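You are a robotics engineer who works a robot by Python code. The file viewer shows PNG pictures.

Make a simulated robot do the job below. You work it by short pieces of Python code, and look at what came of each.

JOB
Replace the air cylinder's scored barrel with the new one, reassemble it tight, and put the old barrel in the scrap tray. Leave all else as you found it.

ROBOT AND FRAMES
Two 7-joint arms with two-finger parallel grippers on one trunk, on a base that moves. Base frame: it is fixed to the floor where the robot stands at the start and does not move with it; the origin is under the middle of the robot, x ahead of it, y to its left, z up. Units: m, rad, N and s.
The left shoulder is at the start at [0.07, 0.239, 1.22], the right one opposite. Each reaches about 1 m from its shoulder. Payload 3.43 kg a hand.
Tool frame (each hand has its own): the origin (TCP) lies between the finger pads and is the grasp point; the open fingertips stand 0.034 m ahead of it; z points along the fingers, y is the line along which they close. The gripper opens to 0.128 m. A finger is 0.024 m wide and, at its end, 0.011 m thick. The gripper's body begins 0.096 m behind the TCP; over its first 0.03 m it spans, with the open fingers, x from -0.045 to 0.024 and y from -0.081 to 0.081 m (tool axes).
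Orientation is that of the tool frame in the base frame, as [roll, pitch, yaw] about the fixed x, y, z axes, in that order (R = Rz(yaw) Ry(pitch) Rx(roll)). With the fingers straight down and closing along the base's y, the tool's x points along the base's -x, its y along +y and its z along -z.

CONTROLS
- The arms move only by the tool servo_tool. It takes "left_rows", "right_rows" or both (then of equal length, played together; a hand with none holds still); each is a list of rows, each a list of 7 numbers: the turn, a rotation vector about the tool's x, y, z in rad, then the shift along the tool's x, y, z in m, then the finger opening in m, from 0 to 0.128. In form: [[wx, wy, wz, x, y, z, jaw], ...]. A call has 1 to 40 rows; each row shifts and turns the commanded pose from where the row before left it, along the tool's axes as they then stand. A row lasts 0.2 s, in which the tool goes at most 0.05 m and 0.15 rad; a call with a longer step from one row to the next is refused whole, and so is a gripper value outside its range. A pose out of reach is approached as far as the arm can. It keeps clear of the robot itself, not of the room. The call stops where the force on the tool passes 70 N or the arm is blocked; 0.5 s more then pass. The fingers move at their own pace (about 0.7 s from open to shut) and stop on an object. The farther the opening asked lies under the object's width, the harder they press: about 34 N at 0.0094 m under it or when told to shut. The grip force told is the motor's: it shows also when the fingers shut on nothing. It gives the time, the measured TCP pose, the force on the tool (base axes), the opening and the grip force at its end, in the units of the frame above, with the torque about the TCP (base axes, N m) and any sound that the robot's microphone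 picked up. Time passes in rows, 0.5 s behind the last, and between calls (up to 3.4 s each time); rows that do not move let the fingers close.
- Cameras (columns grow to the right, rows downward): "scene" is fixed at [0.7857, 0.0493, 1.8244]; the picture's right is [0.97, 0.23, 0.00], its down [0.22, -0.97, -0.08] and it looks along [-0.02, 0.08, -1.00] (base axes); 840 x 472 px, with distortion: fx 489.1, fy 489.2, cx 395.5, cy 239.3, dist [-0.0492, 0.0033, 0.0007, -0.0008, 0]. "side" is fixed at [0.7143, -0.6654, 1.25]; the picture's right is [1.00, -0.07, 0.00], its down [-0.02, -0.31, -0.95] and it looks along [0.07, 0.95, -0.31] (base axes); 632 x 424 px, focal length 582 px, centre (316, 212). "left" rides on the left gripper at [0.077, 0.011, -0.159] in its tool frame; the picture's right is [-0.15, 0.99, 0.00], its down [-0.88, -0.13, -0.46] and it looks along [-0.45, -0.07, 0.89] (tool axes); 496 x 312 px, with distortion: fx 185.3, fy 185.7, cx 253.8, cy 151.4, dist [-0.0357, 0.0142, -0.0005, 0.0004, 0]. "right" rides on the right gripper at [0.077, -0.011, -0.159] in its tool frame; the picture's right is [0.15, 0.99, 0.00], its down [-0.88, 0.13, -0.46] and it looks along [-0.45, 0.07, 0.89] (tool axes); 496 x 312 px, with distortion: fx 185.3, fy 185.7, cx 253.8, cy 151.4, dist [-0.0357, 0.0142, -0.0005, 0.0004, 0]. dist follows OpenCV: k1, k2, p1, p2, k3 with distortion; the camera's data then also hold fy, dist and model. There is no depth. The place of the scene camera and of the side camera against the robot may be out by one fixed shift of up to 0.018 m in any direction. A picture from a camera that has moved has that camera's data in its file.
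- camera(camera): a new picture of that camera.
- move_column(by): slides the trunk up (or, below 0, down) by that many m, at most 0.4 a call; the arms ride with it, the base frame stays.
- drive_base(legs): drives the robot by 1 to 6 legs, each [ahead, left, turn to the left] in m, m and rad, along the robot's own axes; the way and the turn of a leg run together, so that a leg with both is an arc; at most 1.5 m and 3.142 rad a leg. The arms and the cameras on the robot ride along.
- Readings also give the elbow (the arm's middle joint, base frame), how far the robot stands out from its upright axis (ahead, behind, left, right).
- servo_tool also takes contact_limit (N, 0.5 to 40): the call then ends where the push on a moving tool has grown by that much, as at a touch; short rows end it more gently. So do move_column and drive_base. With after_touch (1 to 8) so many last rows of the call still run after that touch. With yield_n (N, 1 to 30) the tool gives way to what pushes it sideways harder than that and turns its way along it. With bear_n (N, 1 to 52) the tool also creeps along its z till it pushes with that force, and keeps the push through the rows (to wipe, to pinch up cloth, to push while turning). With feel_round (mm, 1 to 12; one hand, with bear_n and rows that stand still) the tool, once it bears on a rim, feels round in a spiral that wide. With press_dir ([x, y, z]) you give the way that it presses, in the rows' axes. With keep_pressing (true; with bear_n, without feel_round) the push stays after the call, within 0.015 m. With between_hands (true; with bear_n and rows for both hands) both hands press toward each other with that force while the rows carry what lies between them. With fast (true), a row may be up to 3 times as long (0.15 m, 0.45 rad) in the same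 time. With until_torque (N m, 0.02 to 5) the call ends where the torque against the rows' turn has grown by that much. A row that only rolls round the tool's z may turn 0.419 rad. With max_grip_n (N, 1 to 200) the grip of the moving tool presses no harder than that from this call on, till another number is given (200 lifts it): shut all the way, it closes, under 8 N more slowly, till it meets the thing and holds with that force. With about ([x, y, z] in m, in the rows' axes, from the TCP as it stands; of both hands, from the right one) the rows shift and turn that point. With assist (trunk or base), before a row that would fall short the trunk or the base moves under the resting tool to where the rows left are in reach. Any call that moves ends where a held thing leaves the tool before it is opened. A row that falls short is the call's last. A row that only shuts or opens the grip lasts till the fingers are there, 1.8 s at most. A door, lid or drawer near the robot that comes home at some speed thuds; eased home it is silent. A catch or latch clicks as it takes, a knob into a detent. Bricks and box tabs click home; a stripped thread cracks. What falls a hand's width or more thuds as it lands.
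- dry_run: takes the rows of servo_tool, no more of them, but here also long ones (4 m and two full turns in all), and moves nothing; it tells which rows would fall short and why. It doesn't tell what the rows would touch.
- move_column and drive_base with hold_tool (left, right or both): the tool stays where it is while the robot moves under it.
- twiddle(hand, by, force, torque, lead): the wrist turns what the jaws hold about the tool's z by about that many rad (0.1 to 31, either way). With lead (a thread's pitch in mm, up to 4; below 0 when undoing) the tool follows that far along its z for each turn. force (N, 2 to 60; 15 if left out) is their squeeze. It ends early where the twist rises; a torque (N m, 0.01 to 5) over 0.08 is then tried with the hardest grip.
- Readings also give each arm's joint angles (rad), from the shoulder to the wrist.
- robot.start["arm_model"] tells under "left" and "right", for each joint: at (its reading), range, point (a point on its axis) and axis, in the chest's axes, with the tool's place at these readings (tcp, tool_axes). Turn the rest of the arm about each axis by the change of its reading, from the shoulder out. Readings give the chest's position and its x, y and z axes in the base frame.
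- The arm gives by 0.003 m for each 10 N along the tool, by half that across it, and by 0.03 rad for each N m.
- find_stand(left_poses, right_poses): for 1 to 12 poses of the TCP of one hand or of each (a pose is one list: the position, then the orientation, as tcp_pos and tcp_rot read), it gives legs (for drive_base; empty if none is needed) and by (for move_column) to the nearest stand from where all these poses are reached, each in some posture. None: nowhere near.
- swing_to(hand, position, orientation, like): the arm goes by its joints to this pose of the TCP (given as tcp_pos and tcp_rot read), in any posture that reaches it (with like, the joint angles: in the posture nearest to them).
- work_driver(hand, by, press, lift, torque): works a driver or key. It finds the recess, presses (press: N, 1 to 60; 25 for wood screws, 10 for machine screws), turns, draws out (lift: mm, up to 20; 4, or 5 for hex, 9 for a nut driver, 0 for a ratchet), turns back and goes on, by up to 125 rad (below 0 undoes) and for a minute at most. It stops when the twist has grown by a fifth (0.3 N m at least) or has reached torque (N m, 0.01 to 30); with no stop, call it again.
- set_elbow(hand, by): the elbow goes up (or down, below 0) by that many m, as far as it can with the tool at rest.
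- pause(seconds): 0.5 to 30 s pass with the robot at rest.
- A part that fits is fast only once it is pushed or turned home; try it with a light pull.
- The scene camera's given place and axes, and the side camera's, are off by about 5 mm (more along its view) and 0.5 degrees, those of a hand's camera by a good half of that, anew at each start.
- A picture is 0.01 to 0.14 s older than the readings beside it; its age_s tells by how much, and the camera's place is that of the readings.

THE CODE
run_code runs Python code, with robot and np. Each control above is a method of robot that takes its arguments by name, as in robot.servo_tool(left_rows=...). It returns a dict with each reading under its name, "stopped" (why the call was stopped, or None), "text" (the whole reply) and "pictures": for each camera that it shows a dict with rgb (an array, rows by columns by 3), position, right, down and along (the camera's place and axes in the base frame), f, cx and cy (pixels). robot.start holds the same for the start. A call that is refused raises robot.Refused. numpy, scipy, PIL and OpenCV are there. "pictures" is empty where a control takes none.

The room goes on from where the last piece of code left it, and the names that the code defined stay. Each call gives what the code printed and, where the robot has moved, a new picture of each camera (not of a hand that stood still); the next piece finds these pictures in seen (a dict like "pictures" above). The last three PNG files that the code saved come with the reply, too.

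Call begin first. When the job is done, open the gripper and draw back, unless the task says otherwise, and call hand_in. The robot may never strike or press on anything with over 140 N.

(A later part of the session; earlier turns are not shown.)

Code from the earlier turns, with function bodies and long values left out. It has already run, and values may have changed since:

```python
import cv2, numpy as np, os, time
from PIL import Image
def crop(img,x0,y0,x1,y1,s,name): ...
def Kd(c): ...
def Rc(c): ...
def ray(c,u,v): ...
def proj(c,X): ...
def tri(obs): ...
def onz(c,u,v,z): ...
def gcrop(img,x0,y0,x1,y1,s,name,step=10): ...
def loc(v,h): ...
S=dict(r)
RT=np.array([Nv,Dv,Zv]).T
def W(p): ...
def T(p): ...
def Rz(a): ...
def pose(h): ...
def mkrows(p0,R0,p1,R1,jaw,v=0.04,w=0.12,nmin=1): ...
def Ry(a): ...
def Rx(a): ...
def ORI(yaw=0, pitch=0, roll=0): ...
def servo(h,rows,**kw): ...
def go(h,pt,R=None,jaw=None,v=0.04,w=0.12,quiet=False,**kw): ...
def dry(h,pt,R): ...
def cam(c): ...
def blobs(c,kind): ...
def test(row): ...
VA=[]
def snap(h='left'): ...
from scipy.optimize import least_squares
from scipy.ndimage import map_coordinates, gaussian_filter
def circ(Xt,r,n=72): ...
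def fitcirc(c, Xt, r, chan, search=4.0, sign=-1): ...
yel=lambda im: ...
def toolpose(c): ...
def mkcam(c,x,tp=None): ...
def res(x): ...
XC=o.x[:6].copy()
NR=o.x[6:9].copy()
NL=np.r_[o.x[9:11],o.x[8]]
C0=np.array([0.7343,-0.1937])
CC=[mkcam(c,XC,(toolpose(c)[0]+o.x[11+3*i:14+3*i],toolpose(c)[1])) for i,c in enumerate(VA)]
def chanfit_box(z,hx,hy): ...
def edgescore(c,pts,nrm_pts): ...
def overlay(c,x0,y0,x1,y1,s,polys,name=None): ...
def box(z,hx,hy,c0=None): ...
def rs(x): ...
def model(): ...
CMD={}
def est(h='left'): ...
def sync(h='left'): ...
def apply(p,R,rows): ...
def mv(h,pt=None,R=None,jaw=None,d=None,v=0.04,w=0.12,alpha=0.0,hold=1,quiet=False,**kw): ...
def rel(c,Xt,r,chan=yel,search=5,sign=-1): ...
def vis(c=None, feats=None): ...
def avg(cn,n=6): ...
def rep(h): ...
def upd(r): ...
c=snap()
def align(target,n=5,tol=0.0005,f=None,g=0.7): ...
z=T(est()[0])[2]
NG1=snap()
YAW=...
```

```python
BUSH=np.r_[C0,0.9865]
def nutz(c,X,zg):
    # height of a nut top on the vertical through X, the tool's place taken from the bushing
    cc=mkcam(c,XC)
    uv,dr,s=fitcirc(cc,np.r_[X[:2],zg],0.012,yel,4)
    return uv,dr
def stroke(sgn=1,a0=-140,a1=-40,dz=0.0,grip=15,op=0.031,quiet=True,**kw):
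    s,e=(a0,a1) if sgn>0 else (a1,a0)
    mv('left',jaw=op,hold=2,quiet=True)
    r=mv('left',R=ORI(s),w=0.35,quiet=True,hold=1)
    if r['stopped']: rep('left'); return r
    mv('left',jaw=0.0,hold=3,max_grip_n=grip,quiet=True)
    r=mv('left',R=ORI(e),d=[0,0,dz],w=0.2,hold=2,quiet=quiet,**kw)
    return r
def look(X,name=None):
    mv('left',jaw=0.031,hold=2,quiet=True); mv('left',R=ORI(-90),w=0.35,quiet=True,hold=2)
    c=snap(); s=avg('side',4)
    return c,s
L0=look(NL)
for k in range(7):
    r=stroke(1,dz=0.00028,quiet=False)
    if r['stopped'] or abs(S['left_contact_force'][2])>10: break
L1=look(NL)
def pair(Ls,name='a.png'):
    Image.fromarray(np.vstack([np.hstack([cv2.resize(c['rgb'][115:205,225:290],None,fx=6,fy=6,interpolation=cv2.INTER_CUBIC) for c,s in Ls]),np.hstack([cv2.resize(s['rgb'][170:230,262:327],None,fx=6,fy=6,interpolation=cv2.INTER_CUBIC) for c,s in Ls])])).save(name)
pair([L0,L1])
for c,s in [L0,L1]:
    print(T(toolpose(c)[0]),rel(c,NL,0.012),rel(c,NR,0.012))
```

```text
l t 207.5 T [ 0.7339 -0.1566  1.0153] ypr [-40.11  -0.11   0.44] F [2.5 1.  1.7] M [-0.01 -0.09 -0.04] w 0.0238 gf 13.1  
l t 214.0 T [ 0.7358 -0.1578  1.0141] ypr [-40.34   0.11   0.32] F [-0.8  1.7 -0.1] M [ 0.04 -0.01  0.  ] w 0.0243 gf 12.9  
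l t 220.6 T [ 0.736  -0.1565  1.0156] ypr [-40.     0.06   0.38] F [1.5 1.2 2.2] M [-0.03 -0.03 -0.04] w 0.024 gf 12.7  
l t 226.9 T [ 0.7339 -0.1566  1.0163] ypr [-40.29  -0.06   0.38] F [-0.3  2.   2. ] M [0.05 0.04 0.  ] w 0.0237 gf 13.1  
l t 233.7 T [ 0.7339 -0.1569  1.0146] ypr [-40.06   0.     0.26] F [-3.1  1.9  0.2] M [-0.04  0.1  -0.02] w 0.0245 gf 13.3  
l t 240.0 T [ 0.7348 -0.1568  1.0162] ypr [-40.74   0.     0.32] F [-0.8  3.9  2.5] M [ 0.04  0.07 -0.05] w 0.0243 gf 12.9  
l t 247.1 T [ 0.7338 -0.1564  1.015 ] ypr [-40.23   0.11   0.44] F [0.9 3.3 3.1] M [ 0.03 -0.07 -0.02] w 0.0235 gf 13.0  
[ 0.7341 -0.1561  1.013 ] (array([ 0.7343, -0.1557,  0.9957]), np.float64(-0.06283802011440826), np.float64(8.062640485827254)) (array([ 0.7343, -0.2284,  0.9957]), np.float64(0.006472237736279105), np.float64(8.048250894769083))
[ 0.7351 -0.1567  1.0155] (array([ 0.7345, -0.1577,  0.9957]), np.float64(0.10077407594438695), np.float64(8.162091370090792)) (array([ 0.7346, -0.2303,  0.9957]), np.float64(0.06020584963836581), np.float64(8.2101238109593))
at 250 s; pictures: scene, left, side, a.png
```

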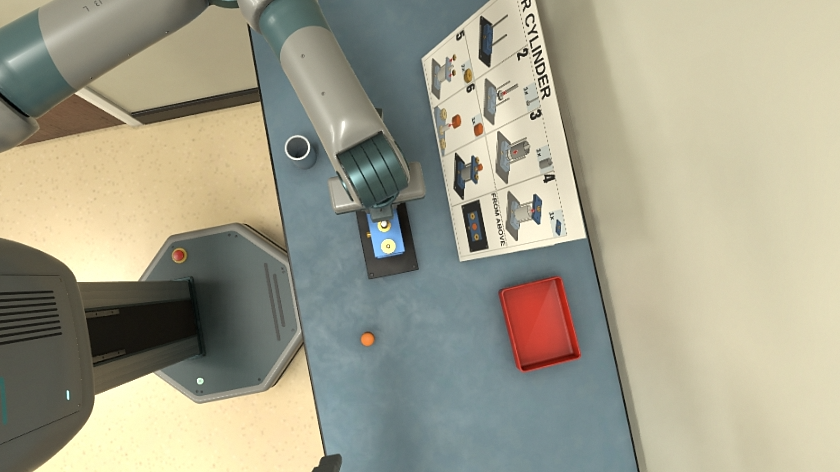

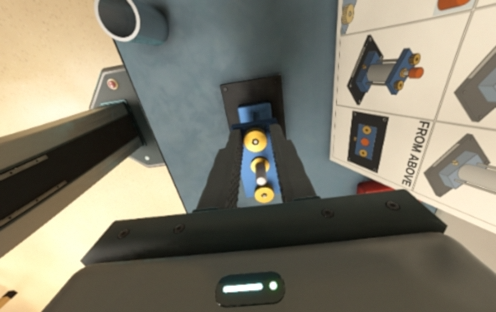

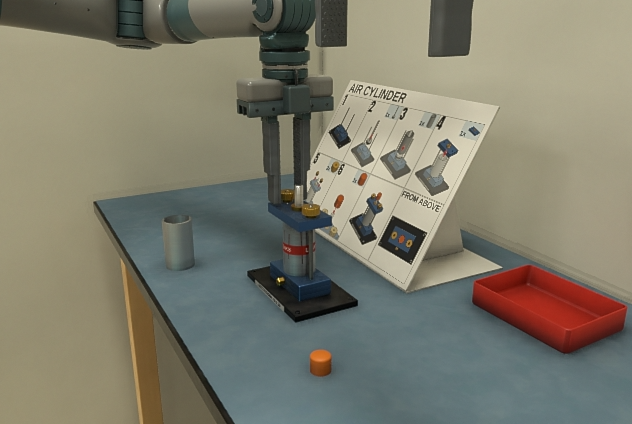

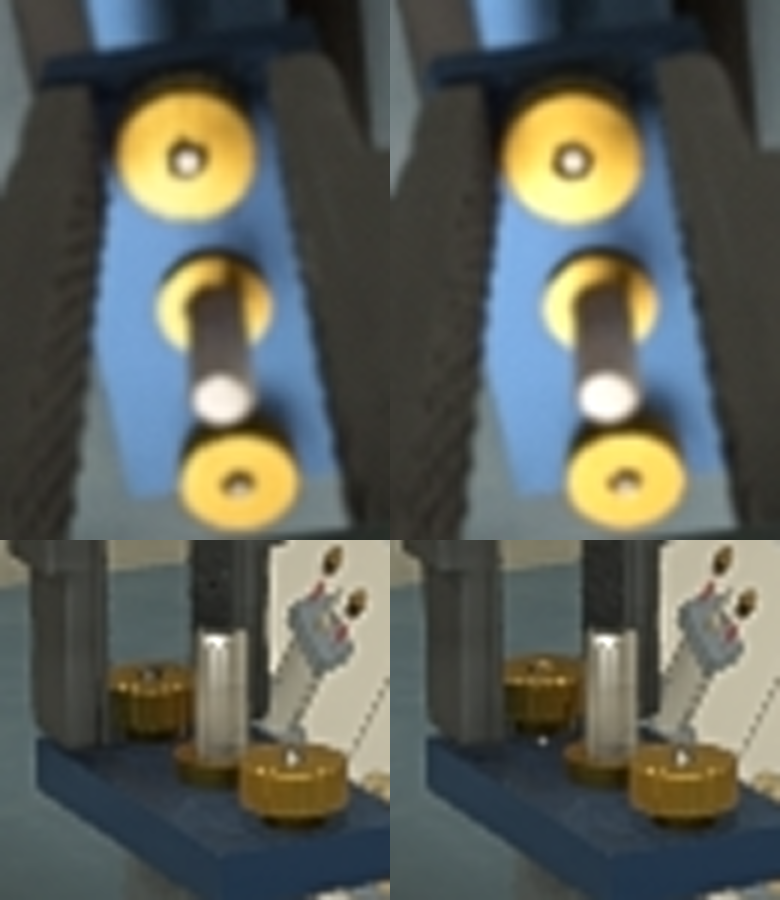

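```python
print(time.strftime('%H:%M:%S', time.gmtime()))
ZG=1.0155
def recentre(target,g=0.6):
    p=T(est()[0]); e=np.array(target)-p
    if np.linalg.norm(e)>0.0006: mv('left',d=e*g,quiet=True,hold=1)
    return e
def unscrew(X,rise,n,test_from=0.005):
    for k in range(n):
        half=50 if rise<0.002 else 60
        mv('left',jaw=0.031,hold=2,quiet=True)
        r=mv('left',R=ORI(-90-half),w=0.35,quiet=True,hold=0)
        if r['stopped']: rep('left'); return rise,'stop'
        e=recentre([X[0],X[1],ZG+rise])
        mv('left',jaw=0.0,hold=3,max_grip_n=18,quiet=True)
        dz=half*2/360*0.001
        r=mv('left',R=ORI(-90+half),d=[0,0,dz],w=0.3,hold=2,quiet=True); rise+=dz
        F=T(S['left_mean force']);M=S['left_wrist_torque'][2]
        msg=f'rise {rise*1000:.2f} e {np.round(e*1000,1)} F {F.round(1)} M {M} w {S["left_grip_width"]} {S["_heard"]}'
        if r['stopped'] or np.linalg.norm(F)>12 or abs(M)>0.2 or S['left_grip_width']<0.02: print(msg); return rise,'odd'
        if rise>test_from:
            z0=T(est()[0])[2]; up=0
            for j in range(4):
                mv('left',d=[0,0,0.0012],hold=2,quiet=True); up+=0.0012
                fz=S['left_mean force'][2]
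                if fz<-2.5: break
            z1=T(est()[0])[2]
            msg+=f' pull {up*1000:.1f} fz {fz} dz {(z1-z0)*1000:.1f}'
            if fz>-2.5: print(msg); return rise,'free'
            mv('left',d=[0,0,-up],hold=0,quiet=True)
        print(msg)
    return rise,'more'
riseL,st=unscrew(NL,0.0022,14);print(st)
if st=='more':
    L2=look(NL);pair([L0,L1,L2])
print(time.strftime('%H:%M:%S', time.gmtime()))
```

```text
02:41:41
rise 2.53 e [-2.1  1.7  2.6] F [3.  0.2 2. ] M -0.04 w 0.024 None
rise 2.87 e [0.1 0.1 0. ] F [ 3.8 -1.5  0.4] M -0.04 w 0.024 None
rise 3.20 e [-0.  -1.2  2.1] F [7.1 0.3 0.8] M -0.02 w 0.024 None
rise 3.53 e [1.6 1.1 1.1] F [-0.9 -0.7  2.2] M -0.03 w 0.0238 None
rise 3.87 e [-1.9 -0.9  1.1] F [ 5.9 -1.5 -0.3] M -0.02 w 0.0241 None
rise 4.20 e [1.4 1.  0.4] F [ 1.9  0.8 -0. ] M 0.01 w 0.0241 None
rise 4.53 e [ 0.9 -1.2  0.2] F [ 0.3 -0.1 -0.2] M 0.02 w 0.0239 None
rise 4.87 e [-0.3  1.6  0.6] F [-1.2  0.8  0.8] M 0.0 w 0.0239 None
rise 5.20 e [-1.2 -1.3  1.6] F [1.2 1.1 0.3] M 0.03 w 0.024 None pull 4.8 fz -1.33 dz 4.4
free
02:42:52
at 315 s; pictures: scene, left, side
```

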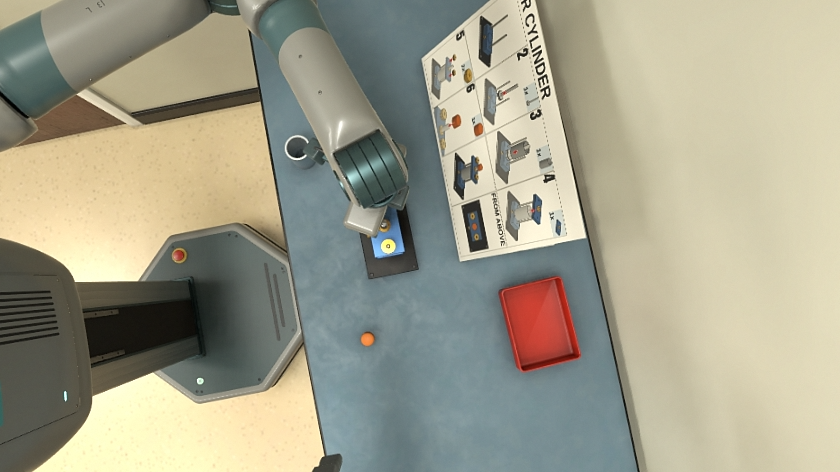

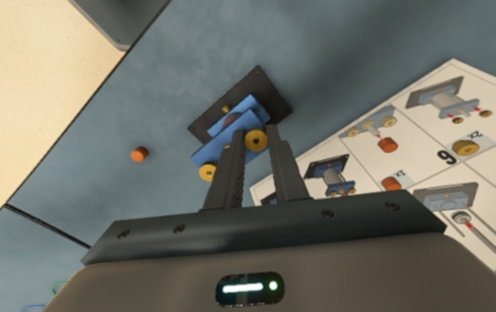

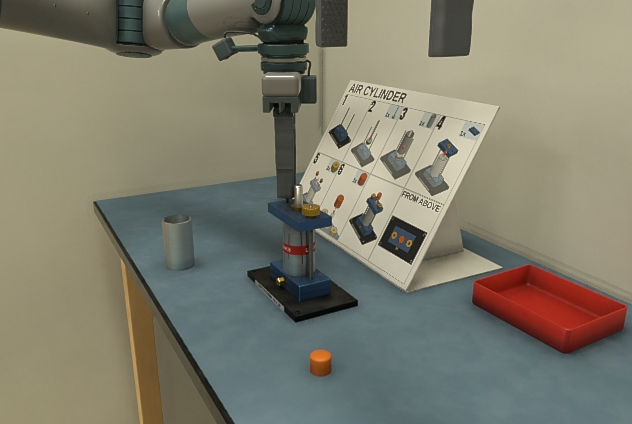

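```python
c0=snap()
r=mv('left',d=[0,0,0.012],v=0.002,contact_limit=5)
if not r['stopped']:
    mv('left',R=ORI(-90),w=0.3)
    mv('left',d=[0,0,0.008],v=0.004)
c=snap();s=avg('side')
NLG=c
Image.fromarray(np.hstack([cv2.resize(k['rgb'][100:180,220:290],None,fx=8,fy=8,interpolation=cv2.INTER_CUBIC) for k in (c0,c)])).save('b.png')
gcrop(s['rgb'],260,150,340,240,9,'a.png')
```

```text
l t 316.4 T [ 0.7336 -0.1572  1.0368] ypr [-30.54  -0.06   0.38] F [ 0.4  0.2 -1.1] M [ 0.01  0.02 -0.02] w 0.024 gf 16.2  
l t 317.9 T [ 0.7345 -0.1574  1.0383] ypr [-90.42   0.     0.15] F [-0.4  0.4 -0.6] M [0.   0.01 0.03] w 0.024 gf 16.9  
l t 318.6 T [ 0.7334 -0.1575  1.0458] ypr [-90.42   0.     0.26] F [ 0.3 -0.3 -0.7] M [ 0.02  0.02 -0.01] w 0.024 gf 16.2
at 319 s; pictures: scene, left, side, b.png, a.png
```

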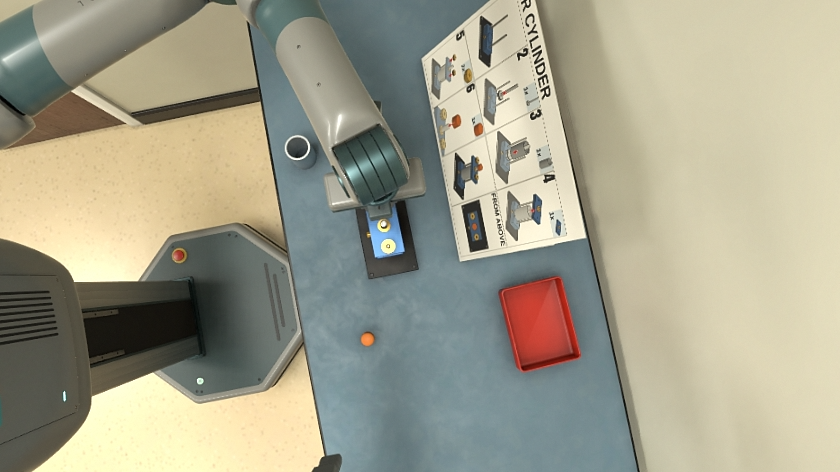

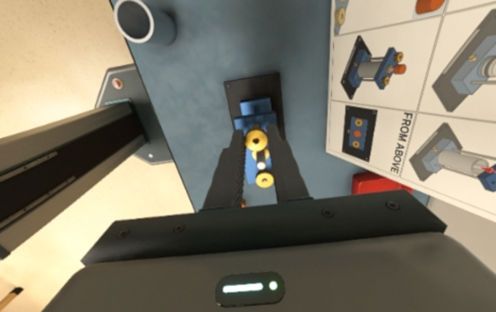

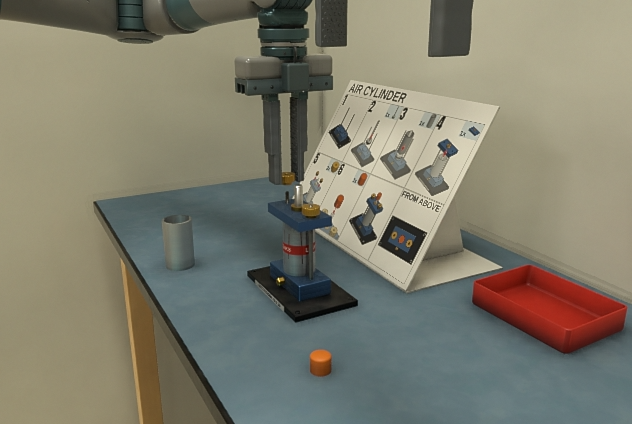

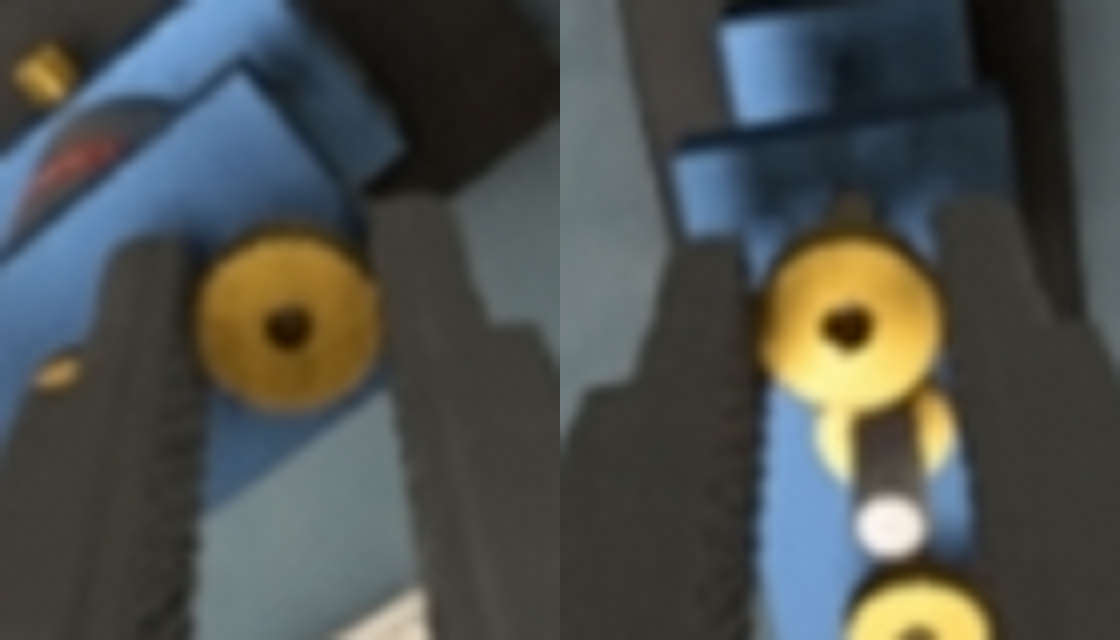

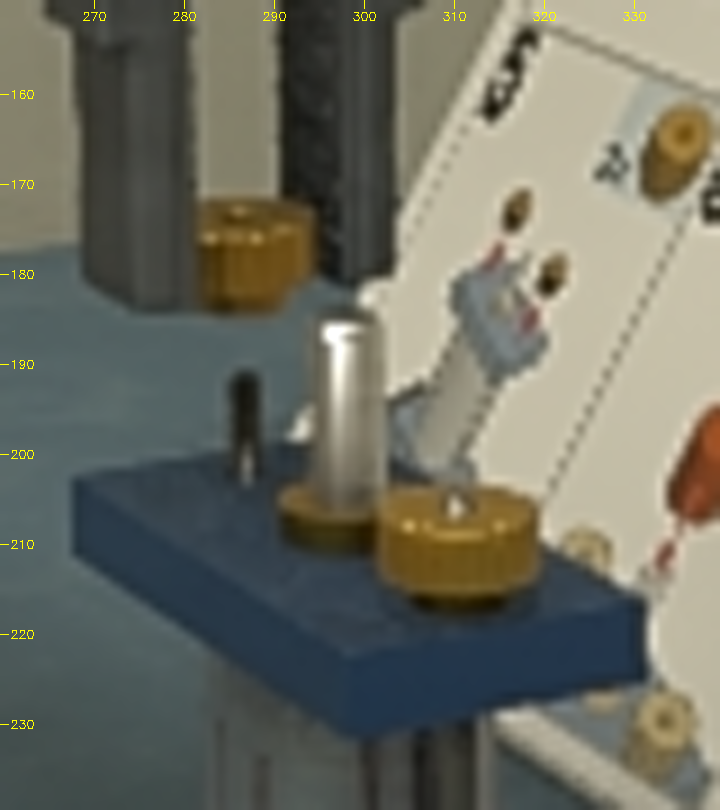

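```python
def setdown(P_,zc,yaw,op,zsafe=1.09):
    p=T(CMD['left'][0])
    mv('left',[p[0],p[1],zsafe],v=0.02,quiet=True)
    mv('left',list(P_)+[zsafe],ORI(yaw),alpha=0.5,quiet=True)
    mv('left',list(P_)+[zc+0.04],alpha=0.5,quiet=True)
    mv('left',list(P_)+[zc+0.008],v=0.008,alpha=0.5)
    r=mv('left',d=[0,0,-0.016],v=0.001,contact_limit=2.5)
    p=T(est()[0]); c=snap()
    return r,p,c
PNL=[0.75,-0.42]
r,PNLr,cNL=setdown(PNL,0.8855,-90,0.036);print(PNLr)
if r['stopped']:
    mv('left',jaw=0.036,hold=4); cNL2=snap()
    mv('left',d=[0,0,0.03],v=0.008)
    s=avg('side');gcrop(s['rgb'],290,290,440,390,6,'a.png')
    Image.fromarray(np.hstack([cv2.resize(k['rgb'][100:180,220:290],None,fx=8,fy=8,interpolation=cv2.INTER_CUBIC) for k in (cNL,cNL2)])).save('b.png')
```

```text
l t 325.3 T [ 0.7497 -0.4218  0.8946] ypr [-90.42   0.     0.15] F [-0.4 -0.  -0.2] M [ 0.01 -0.    0.  ] w 0.024 gf 16.3  
l t 327.7 T [ 0.7508 -0.4183  0.8876] ypr [-90.42   0.     0.26] F [ 0.6 -0.1  0.5] M [-0.01  0.03 -0.02] w 0.024 gf 15.9 STOP stopped in row 10 (left hand): the force on the tool changed by as much as was asked; the commanded pose now l 
[ 0.7517 -0.4183  0.8874]
l t 329.7 T [ 0.7509 -0.4182  0.8874] ypr [-90.42   0.     0.15] F [-0.2 -0.1  0. ] M [-0.01  0.02  0.  ] w 0.0359 gf 0.0  
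l t 331.0 T [ 0.7508 -0.4199  0.9163] ypr [-90.42   0.     0.15] F [ 0.2 -0.3  0.1] M [-0.01 -0.01  0.01] w 0.0359 gf 0.1
at 331 s; pictures: scene, left, side, a.png, b.png
```

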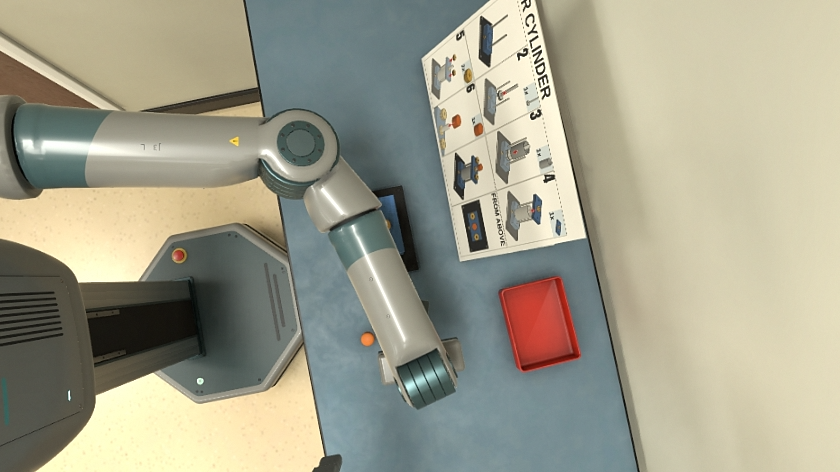

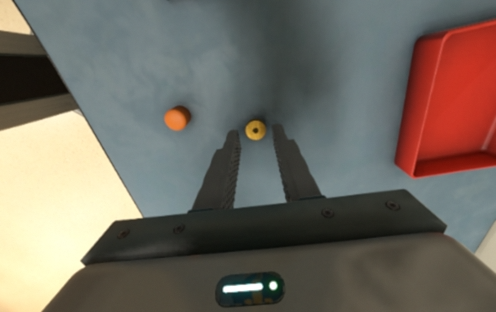

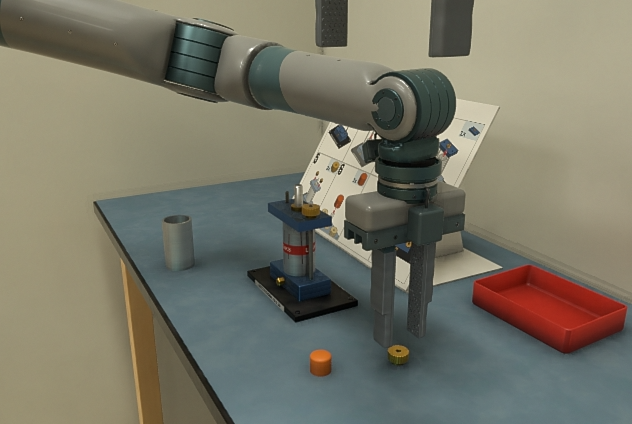

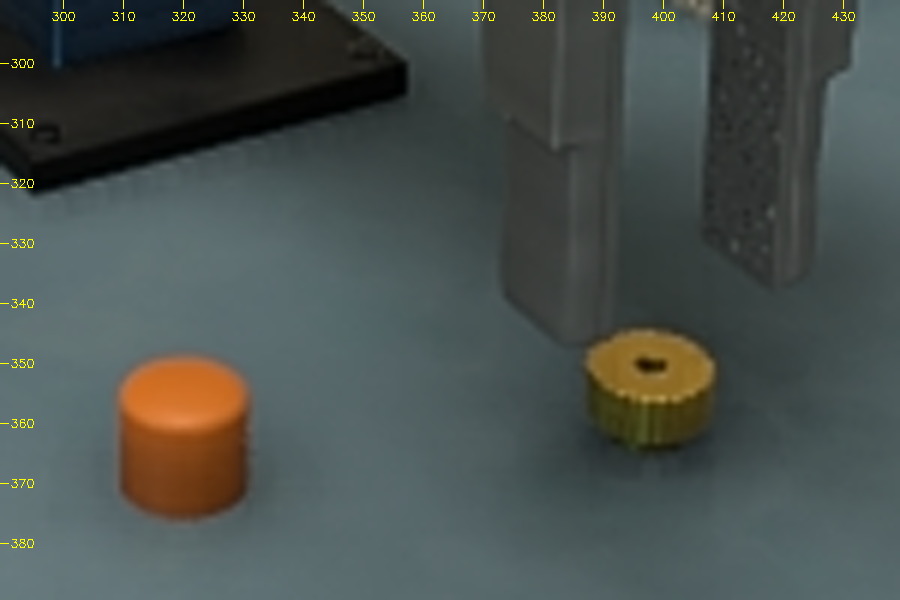

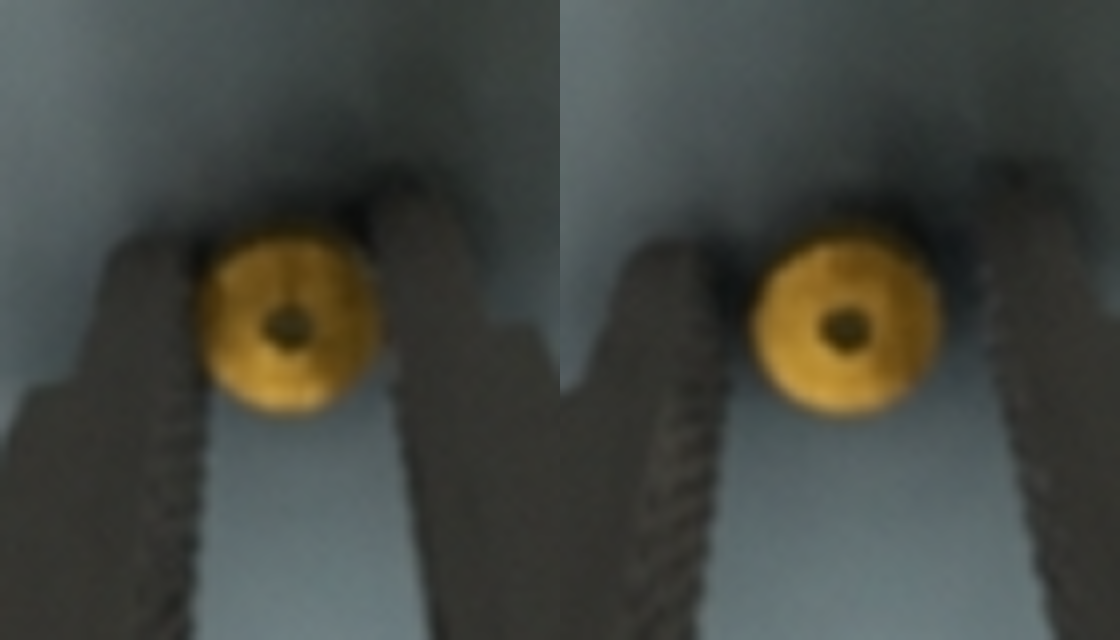

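```python
mv('left',PNL+[1.08],alpha=0.4,quiet=True)
mv('left',[NR[0],NR[1],1.07],ORI(-90),jaw=0.034,alpha=0.4,quiet=True)
mv('left',[NR[0],NR[1],1.04],alpha=0.4,v=0.01)
fR=lambda: vis(feats=[NR])
align(NR,f=fR,n=3)
z=T(est()[0])[2]
mv('left',d=[0,0,1.0165-z],v=0.002,contact_limit=3)
align(NR,f=fR,n=3)
riseR,st=unscrew(NR,0.0,20,test_from=0.0028);print(st)
```

```text
l t 335.3 T [ 0.7341 -0.233   1.0404] ypr [-90.08   0.    -0.21] F [ 0.3 -0.7  0.5] M [0.01 0.01 0.02] w 0.0342 gf 0.0  
vis tcp [ 0.7332 -0.2315  1.0399] read [ 0.7342 -0.2325  1.0399] errs [[-0.98, 0.95]]
vis tcp [ 0.7343 -0.2304  1.0393] read [ 0.7342 -0.2309  1.0393] errs [[0.08, 0.48]]
l t 338.8 T [ 0.7342 -0.2308  1.0193] ypr [-90.08   0.    -0.15] F [-0.2 -1.1 -0.6] M [ 0.01 -0.   -0.01] w 0.0342 gf 0.0  
vis tcp [ 0.7337 -0.2312  1.018 ] read [ 0.7349 -0.2312  1.018 ] errs [[-1.18, 0.06]]
vis tcp [ 0.7334 -0.2299  1.0169] read [ 0.7332 -0.2288  1.0169] errs [[0.25, -1.09]]
vis tcp [ 0.7357 -0.231   1.0172] read [ 0.7368 -0.2313  1.0172] errs [[-1.03, 0.35]]
vis tcp [ 0.7346 -0.2312  1.0178] read [ 0.7344 -0.2304  1.0178] errs [[0.23, -0.77]]
rise 0.28 e [ 0.7  0.9 -2.7] F [-4.9 -0.8  0.2] M 0.0 w 0.024 None
rise 0.56 e [-0.2 -0.8 -0. ] F [-1.3 -1.9  0.2] M -0.05 w 0.024 None
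rise 0.83 e [-0.8 -0.2 -1.4] F [-3.3 -0.3  2.6] M -0.02 w 0.0237 None
rise 1.11 e [-0.4  0.2  0.6] F [ 1.  -1.   2.3] M -0.03 w 0.0241 None
rise 1.39 e [ 0.7 -0.7  1.4] F [-2.  -0.8  0.3] M -0.04 w 0.0241 None
rise 1.67 e [-0.1  0.4  0.8] F [-2.7  0.2  0. ] M -0.06 w 0.0236 None
rise 1.94 e [-0.3 -0.9  1.1] F [-1.8  1.3  2.8] M -0.04 w 0.024 None
rise 2.22 e [ 0.3 -0.2 -0. ] F [-0.6 -0.6  2. ] M -0.01 w 0.0241 None
rise 2.56 e [-1.2  0.5 -0.1] F [ 3.9 -2.   0.3] M -0.04 w 0.0238 None
rise 2.89 e [2.3 1.2 0.9] F [-1.4 -0.8  0.1] M 0.0 w 0.0239 None pull 2.4 fz -4.71 dz 0.0
rise 3.22 e [-1.5 -1.6  0.3] F [-1.8 -1.2  0.1] M -0.03 w 0.0239 None pull 3.6 fz -6.71 dz 0.0
rise 3.56 e [1.1 0.8 1.8] F [-4.8 -0.2  0.1] M -0.06 w 0.024 None pull 2.4 fz -4.39 dz -0.1
rise 3.89 e [-0.5 -0.6 -0.4] F [-1.7 -0.   4.6] M -0.06 w 0.024 None pull 3.6 fz -5.09 dz 1.1
rise 4.22 e [-0.   0.1  1.2] F [-1.4  0.7  0.1] M 0.02 w 0.0241 None pull 4.8 fz -1.58 dz 3.4
free
at 446 s; pictures: scene, left, side
```

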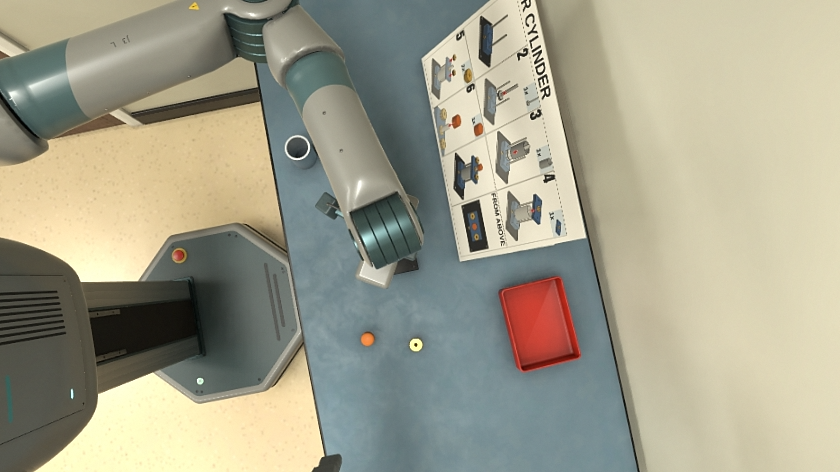

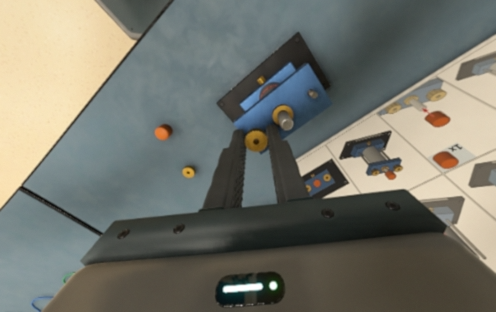

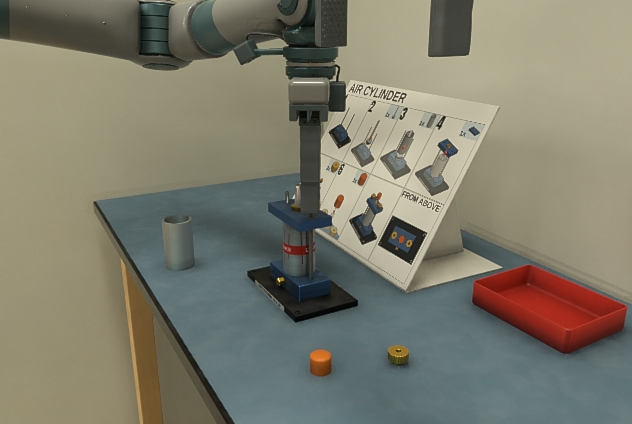

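```python
r=mv('left',d=[0,0,0.014],v=0.002,contact_limit=5)
assert not r['stopped']
mv('left',R=ORI(-90),w=0.3)
NRG=snap()
PNR=[0.72,-0.475]
r,PNRr,cNR=setdown(PNR,0.8865,-90,0.036);print(PNRr)
if r['stopped']:
    mv('left',jaw=0.036,hold=4); cNR2=snap()
    mv('left',d=[0,0,0.03],v=0.008)
    Image.fromarray(np.hstack([cv2.resize(k['rgb'][100:180,220:290],None,fx=6,fy=6,interpolation=cv2.INTER_CUBIC) for k in (NRG,cNR,cNR2)])).save('b.png')
    mv('left',PNR+[1.08],alpha=0.4,quiet=True)
    mv('left',[C0[0],C0[1],1.07],ORI(-90),jaw=0.07,alpha=0.4)
    c=snap();gcrop(c['rgb'],200,60,310,180,7,'c.png')
    s=avg('side');gcrop(s['rgb'],260,150,340,240,9,'a.png')
```

```text
l t 447.6 T [ 0.7362 -0.2296  1.0383] ypr [-30.26  -0.06  -0.03] F [-0.5  0.1 -0.9] M [0.01 0.03 0.01] w 0.0241 gf 16.1  
l t 449.0 T [ 0.7349 -0.2309  1.0394] ypr [-89.67   0.06  -0.03] F [0.1 0.9 0.2] M [ 0.   -0.02 -0.02] w 0.0241 gf 16.3  
l t 455.2 T [ 0.7197 -0.4736  0.8923] ypr [-90.13  -0.23   0.26] F [-0.9 -0.9 -1.3] M [ 0.01 -0.03  0.02] w 0.0241 gf 16.9  
l t 457.3 T [ 0.7203 -0.4744  0.8885] ypr [-90.13  -0.23   0.15] F [ 0.1 -0.1  0.7] M [-0.01  0.03  0.02] w 0.0241 gf 16.4 STOP stopped in row 8 (left hand): the force on the tool changed by as much as was asked; the commanded pose now li 
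[ 0.7205 -0.4744  0.8882]
l t 458.7 T [ 0.7206 -0.4742  0.8884] ypr [-90.13  -0.11   0.15] F [-0.1  0.1  0.3] M [ 0.01 -0.02 -0.03] w 0.0358 gf 0.1  
l t 460.0 T [ 0.7198 -0.4742  0.9191] ypr [-90.13  -0.11   0.15] F [ 0.8 -0.4  0.7] M [-0.02  0.02 -0.02] w 0.0358 gf 0.1  
l t 463.8 T [ 0.7361 -0.1963  1.0685] ypr [-90.13  -0.11   0.09] F [ 0.4  0.2 -0.1] M [ 0.02  0.   -0.02] w 0.0702 gf 0.1
at 464 s; pictures: scene, left, side, b.png, c.png, a.png
```

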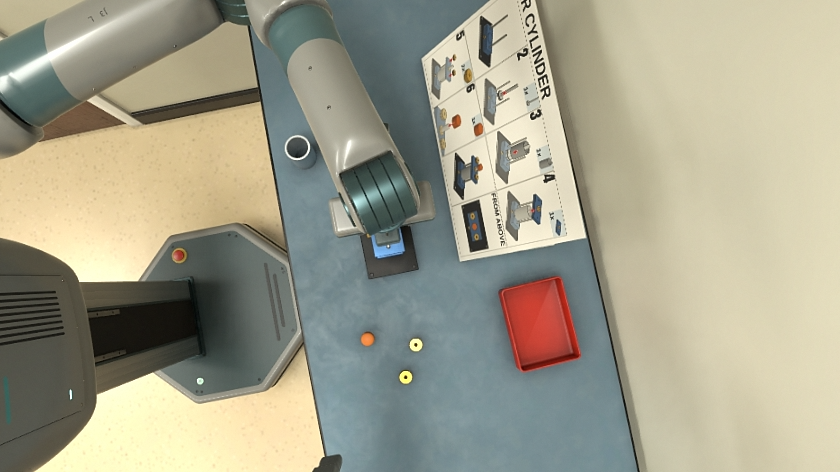

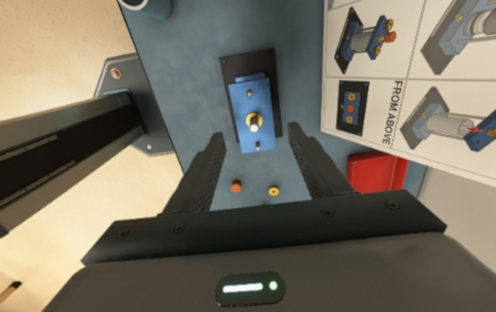

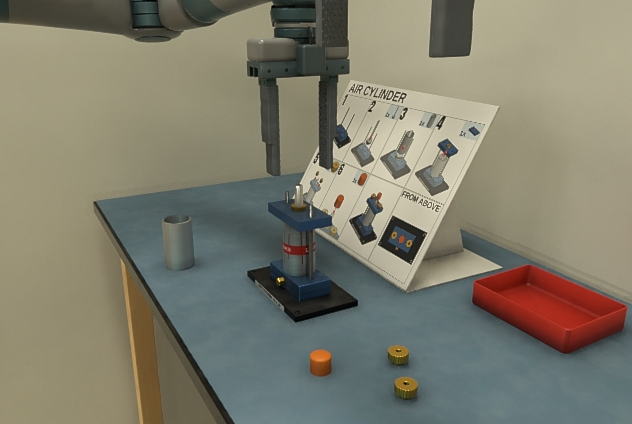

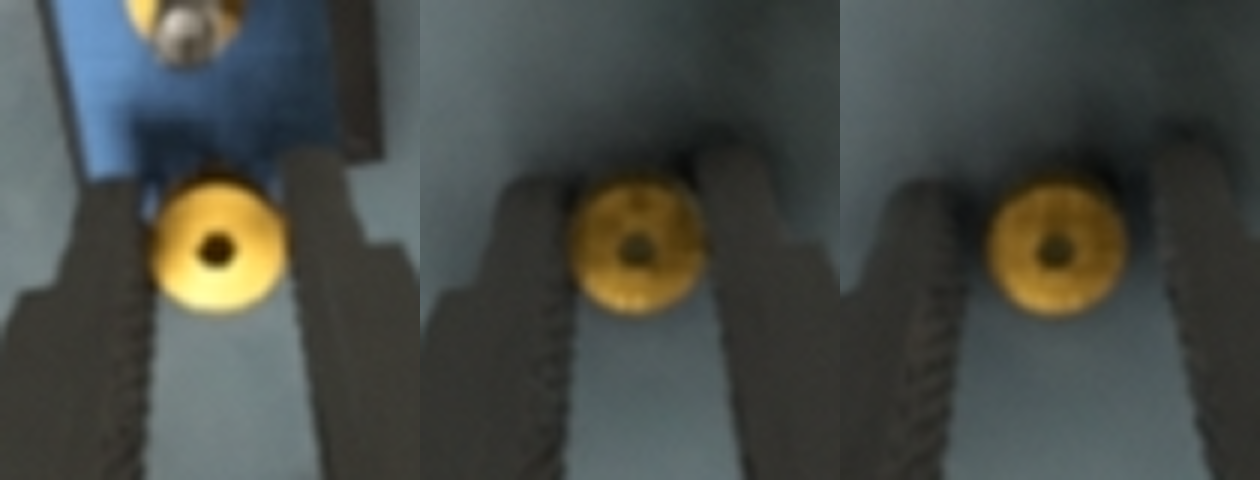

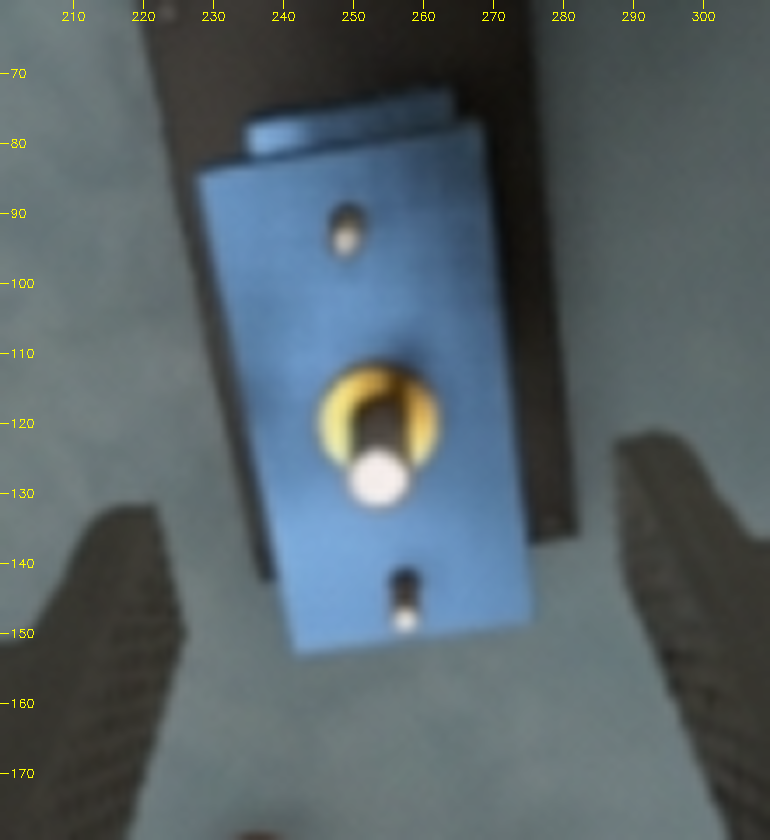

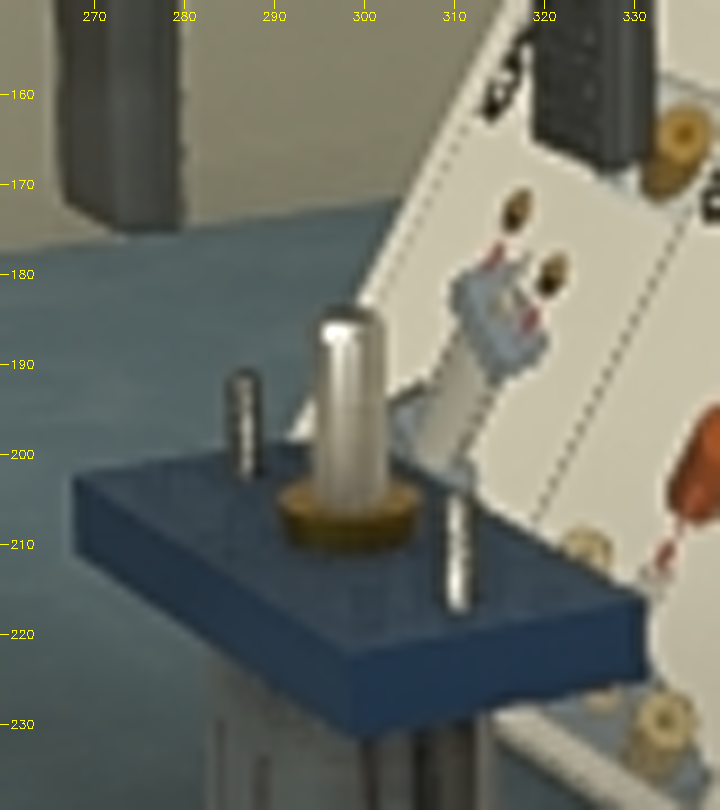

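```python
def gripmask(c,jaw):
    cc=mkcam(c,XC,(np.zeros(3),np.eye(3))); m=np.zeros(c['rgb'].shape[:2],np.uint8)
    for s in(-1,1):
        pts=[[x,s*(jaw/2+y),z] for x in(-.013,.013) for y,z in[(-.001,.034),(.012,.034),(.014,-.005),(-.001,-.005)]]
        cv2.fillConvexPoly(m,cv2.convexHull(proj(cc,pts).astype(np.int32)),1)
        pts=[[x,s*(jaw/2+y),z] for x in(-.015,.015) for y,z in[(-.001,-.005),(.019,-.005),(.022,-.09),(-.001,-.09)]]
        cv2.fillConvexPoly(m,cv2.convexHull(proj(cc,pts).astype(np.int32)),1)
    cv2.fillConvexPoly(m,np.array([[60,222],[440,180],[496,240],[496,312],[0,312]],np.int32),1)
    return cv2.dilate(m,np.ones((5,5),np.uint8))>0
def findedges(c,A,B,mask=None,rng=2.5,thr=10):
    # A: model points (base frame), B: the same moved along the edge; gives px of the edge found and its normal
    im=c['rgb'].astype(float); a=proj(c,A); t=proj(c,B)-a; t/=np.linalg.norm(t,axis=1)[:,None]; n_=np.c_[t[:,1],-t[:,0]]
    ss=np.arange(-rng,rng+.01,.125)
    def samp(q): return np.stack([map_coordinates(im[...,k],[q[...,1],q[...,0]],order=3,prefilter=False,mode='nearest') for k in range(3)],-1)
    q=a[:,None]+ss[None,:,None]*n_[:,None]
    g=sum(samp(q+.6*n_[:,None]+j*t[:,None])-samp(q-.6*n_[:,None]+j*t[:,None]) for j in(-.7,0,.7))/3
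    g=np.linalg.norm(g,axis=-1); k=g.argmax(1); gm=g.max(1)
    ok=(k>0)&(k<len(ss)-1)&(gm>thr)&(a[:,0]>3)&(a[:,0]<im.shape[1]-4)&(a[:,1]>3)&(a[:,1]<im.shape[0]-4)
    if mask is not None:
        ok&=~mask[np.clip(a[:,1].round().astype(int),0,im.shape[0]-1),np.clip(a[:,0].round().astype(int),0,im.shape[1]-1)]
    return a+ss[k][:,None]*n_,n_,ok
def boxsil(campos_t,cx,cy,yaw,hx,hy,zt,zb,n=14):
    # silhouette edges (top or bottom) of an upright box, table axes
    R2=Rz(yaw); A=[];B=[]
    for nx,ny in[(1,0),(-1,0),(0,1),(0,-1)]:
        nn=R2@np.array([nx,ny,0.]); tt=R2@np.array([-ny,nx,0.]); h=hx if nx else hy; L=hy if nx else hx
        mid=np.array([cx,cy,0])+nn*h
        z=zb if (campos_t-mid)[:2]@nn[:2]>0 else zt
        for s in np.linspace(-.9,.9,n if nx==0 else 2*n):
            p=mid+tt*L*s+[0,0,z];A.append(p);B.append(p+tt*.001)
    return np.array(A)@RT.T,np.array(B)@RT.T
def fitmodel(cams,masks,fn,x0,prior,iters=(3,2,1.5)):
    x=np.array(x0,float)
    for rng in iters:
        E=[]
        for c,m in zip(cams,masks):
            A,B=fn(x,c); E.append(findedges(c,A,B,m,rng))
        def rs(y):
            out=[]
            for c,(q,n_,ok) in zip(cams,E):
                A,_=fn(y,c); out.append((((proj(c,A)-q)*n_).sum(1))[ok]/0.25)
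            return np.concatenate(out+[(y-x0)/prior])
        o_=least_squares(rs,x,loss='cauchy',x_scale=.001); x=o_.x
    n=sum(e[2].sum() for e in E)
    return x,n,np.median(np.abs(o_.fun[:n]))*0.25,np.sqrt(np.diag(np.linalg.inv(o_.jac.T@o_.jac)))
MS=[gripmask(c,0.128) for c in VA]
fplate=lambda x,c: boxsil(T(c['position']),*x)
PL,n_,md,sg=fitmodel(CC,MS,fplate,[C0[0],C0[1],0,.050,.084,.8615,.853],np.array([.005,.005,.05,.005,.005,.002,.002]));print(PL,n_,md,sg)
CP,n_,md,sg=fitmodel(CC,MS,fplate,[C0[0],C0[1],0,.0255,.05,.981,.968],np.array([.005,.005,.05,.005,.005,.002,.002]));print(CP,n_,md,sg)
for c,m in list(zip(CC,MS)):
    x,n_,md,sg=fitmodel([c],[m],lambda y,c:fplate(PL+np.r_[y[0],y[1],0,0,0,y[2],y[2]],c),[0,0,0],np.array([.003,.003,.0006]));print((x*1000).round(2),n_,round(md,2),(sg*1000).round(2))
```

```text
[ 0.7338 -0.194   0.0012  0.0498  0.0849  0.8616  0.8626] 1032 0.23941786063671827 [0.     0.0001 0.0007 0.     0.0001 0.0003 0.0007]
[ 0.7342 -0.1937  0.0018  0.026   0.05    0.9805  0.982 ] 1061 0.1326033731343258 [0.     0.     0.0008 0.     0.0001 0.0001 0.0003]
[-0.17 -0.57 -1.97] 62 0.12 [0.14 0.12 0.53]
[ 0.59  0.04 -0.29] 62 0.13 [0.12 0.16 0.66]
[ 0.87 -0.1  -0.42] 75 0.12 [0.09 0.15 0.53]
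[ 0.35 -0.45 -1.52] 61 0.12 [0.13 0.11 0.53]
[-0.09 -0.05 -0.44] 59 0.1 [0.1  0.13 0.62]
[-0.39  0.84  0.68] 79 0.12 [0.09 0.19 0.7 ]
[ 0.06  1.   -0.13] 63 0.13 [0.11 0.15 0.52]
[-0.29  1.44 -0.34] 77 0.1 [0.09 0.18 0.52]
[-0.26  0.3   1.61] 78 0.12 [0.09 0.16 0.67]
[-0.23  0.61  0.17] 78 0.13 [0.1  0.18 0.53]
[ 0.38 -0.42 -1.41] 63 0.12 [0.23 0.13 0.58]
[-0.19 -0.72 -0.08] 76 0.13 [0.11 0.13 0.41]
[0.15 0.35 0.54] 66 0.13 [0.13 0.25 0.77]
[ 0.54 -0.16 -0.48] 59 0.12 [0.13 0.2  0.58]
[ 0.12 -0.43 -2.19] 69 0.1 [0.14 0.13 0.66]
at 464 s; pictures: none, as the robot has not moved
```

```python
def visP(c=None,pr=True,jaw=None,extra=None):
    c=snap() if c is None else c
    cc=mkcam(c,XC); m=gripmask(c,S['left_grip_width'] if jaw is None else jaw)
    if extra is not None: m=m|extra
    x,n_,md,sg=fitmodel([cc],[m],lambda y,k:fplate(PL+np.r_[y[0],y[1],y[2],0,0,0,0],k),[0,0,0],np.array([.003,.003,.01]))
    p=T(toolpose(c)[0])
    if pr: print('visP',p-np.r_[x[:2],0],'read',p,'yaw',np.degrees(x[2]).round(2),n_,round(md,2))
    return p-np.r_[x[:2],0]
def capfit(c,guess,zt):
    cc=mkcam(c,XC); m=gripmask(c,c.get('jaw',S['left_grip_width']))
    x,n_,md,sg=fitmodel([cc],[m],lambda y,k:fplate([y[0],y[1],y[2],.026,.05,y[3],y[3]],k),[guess[0],guess[1],0,zt],np.array([.004,.004,.05,.002]),iters=(4,2.5,1.5))
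    return x,n_,md
def visC(c=None):
    c=snap() if c is None else c
    x,n_,md=capfit(c,C0,0.9808); p=T(toolpose(c)[0]); q=p-np.r_[x[:2]-CP[:2],0]
    print('visC',q,'read',p,'yaw',np.degrees(x[2]).round(2),'z',x[3].round(4),n_,round(md,2)); return q
visP();align(C0,f=visC,n=3)
z=T(est()[0])[2]
mv('left',d=[0,0,1.02-z],v=0.006,contact_limit=4,jaw=0.064)
visP();align(C0,f=visC,n=3)
z=T(est()[0])[2]
mv('left',d=[0,0,1.0005-z],v=0.003,contact_limit=4)
visP();align(C0,f=visC,n=3)
c=snap();gcrop(c['rgb'],200,60,310,200,6,'c.png')
s=avg('side');gcrop(s['rgb'],260,160,340,250,9,'a.png')
```

```text
visP [ 0.7367 -0.1963  1.0688] read [ 0.7363 -0.1956  1.0688] yaw -0.03 75 0.12
visC [ 0.736  -0.1953  1.0688] read [ 0.7363 -0.1956  1.0688] yaw -0.18 z 0.9791 82 0.12
visC [ 0.7346 -0.1933  1.0694] read [ 0.7347 -0.1942  1.0694] yaw -0.05 z 0.9783 81 0.11
visC [ 0.7341 -0.1927  1.0694] read [ 0.7338 -0.1936  1.0694] yaw -0.14 z 0.9784 81 0.12
visC [ 0.7343 -0.1933  1.0716] read [ 0.7339 -0.1937  1.0716] yaw -0.05 z 0.9795 81 0.12
l t 468.4 T [ 0.7313 -0.1935  1.0193] ypr [-90.13   0.    -0.03] F [ 0.6 -0.5 -0.4] M [ 0.01  0.01 -0.01] w 0.0639 gf 0.0  
visP [ 0.732  -0.194   1.0198] read [ 0.7319 -0.1938  1.0198] yaw 0.1 63 0.12
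visC [ 0.7313 -0.1931  1.0198] read [ 0.7319 -0.1938  1.0198] yaw 0.12 z 0.9791 66 0.11
visC [ 0.7336 -0.1936  1.0196] read [ 0.7341 -0.1939  1.0196] yaw -0.05 z 0.9789 71 0.12
visC [ 0.7342 -0.1927  1.0213] read [ 0.7349 -0.1943  1.0213] yaw -0.04 z 0.9795 72 0.13
visC [ 0.7346 -0.193   1.0213] read [ 0.7352 -0.1947  1.0213] yaw -0.11 z 0.9796 70 0.1
l t 472.5 T [ 0.7355 -0.1934  0.9984] ypr [-90.08   0.     0.03] F [0.1 0.7 1.5] M [-0.   -0.01 -0.03] w 0.0639 gf 0.1  
visP [ 0.7359 -0.1938  0.9982] read [ 0.7355 -0.1938  0.9982] yaw -0.1 51 0.25
visC [ 0.7349 -0.1929  0.9982] read [ 0.7355 -0.1938  0.9982] yaw -0.09 z 0.9786 66 0.12
visC [ 0.7342 -0.1934  0.9984] read [ 0.7356 -0.1944  0.9984] yaw -0.13 z 0.9789 64 0.12
at 473 s; pictures: scene, left, side, c.png, a.png
```

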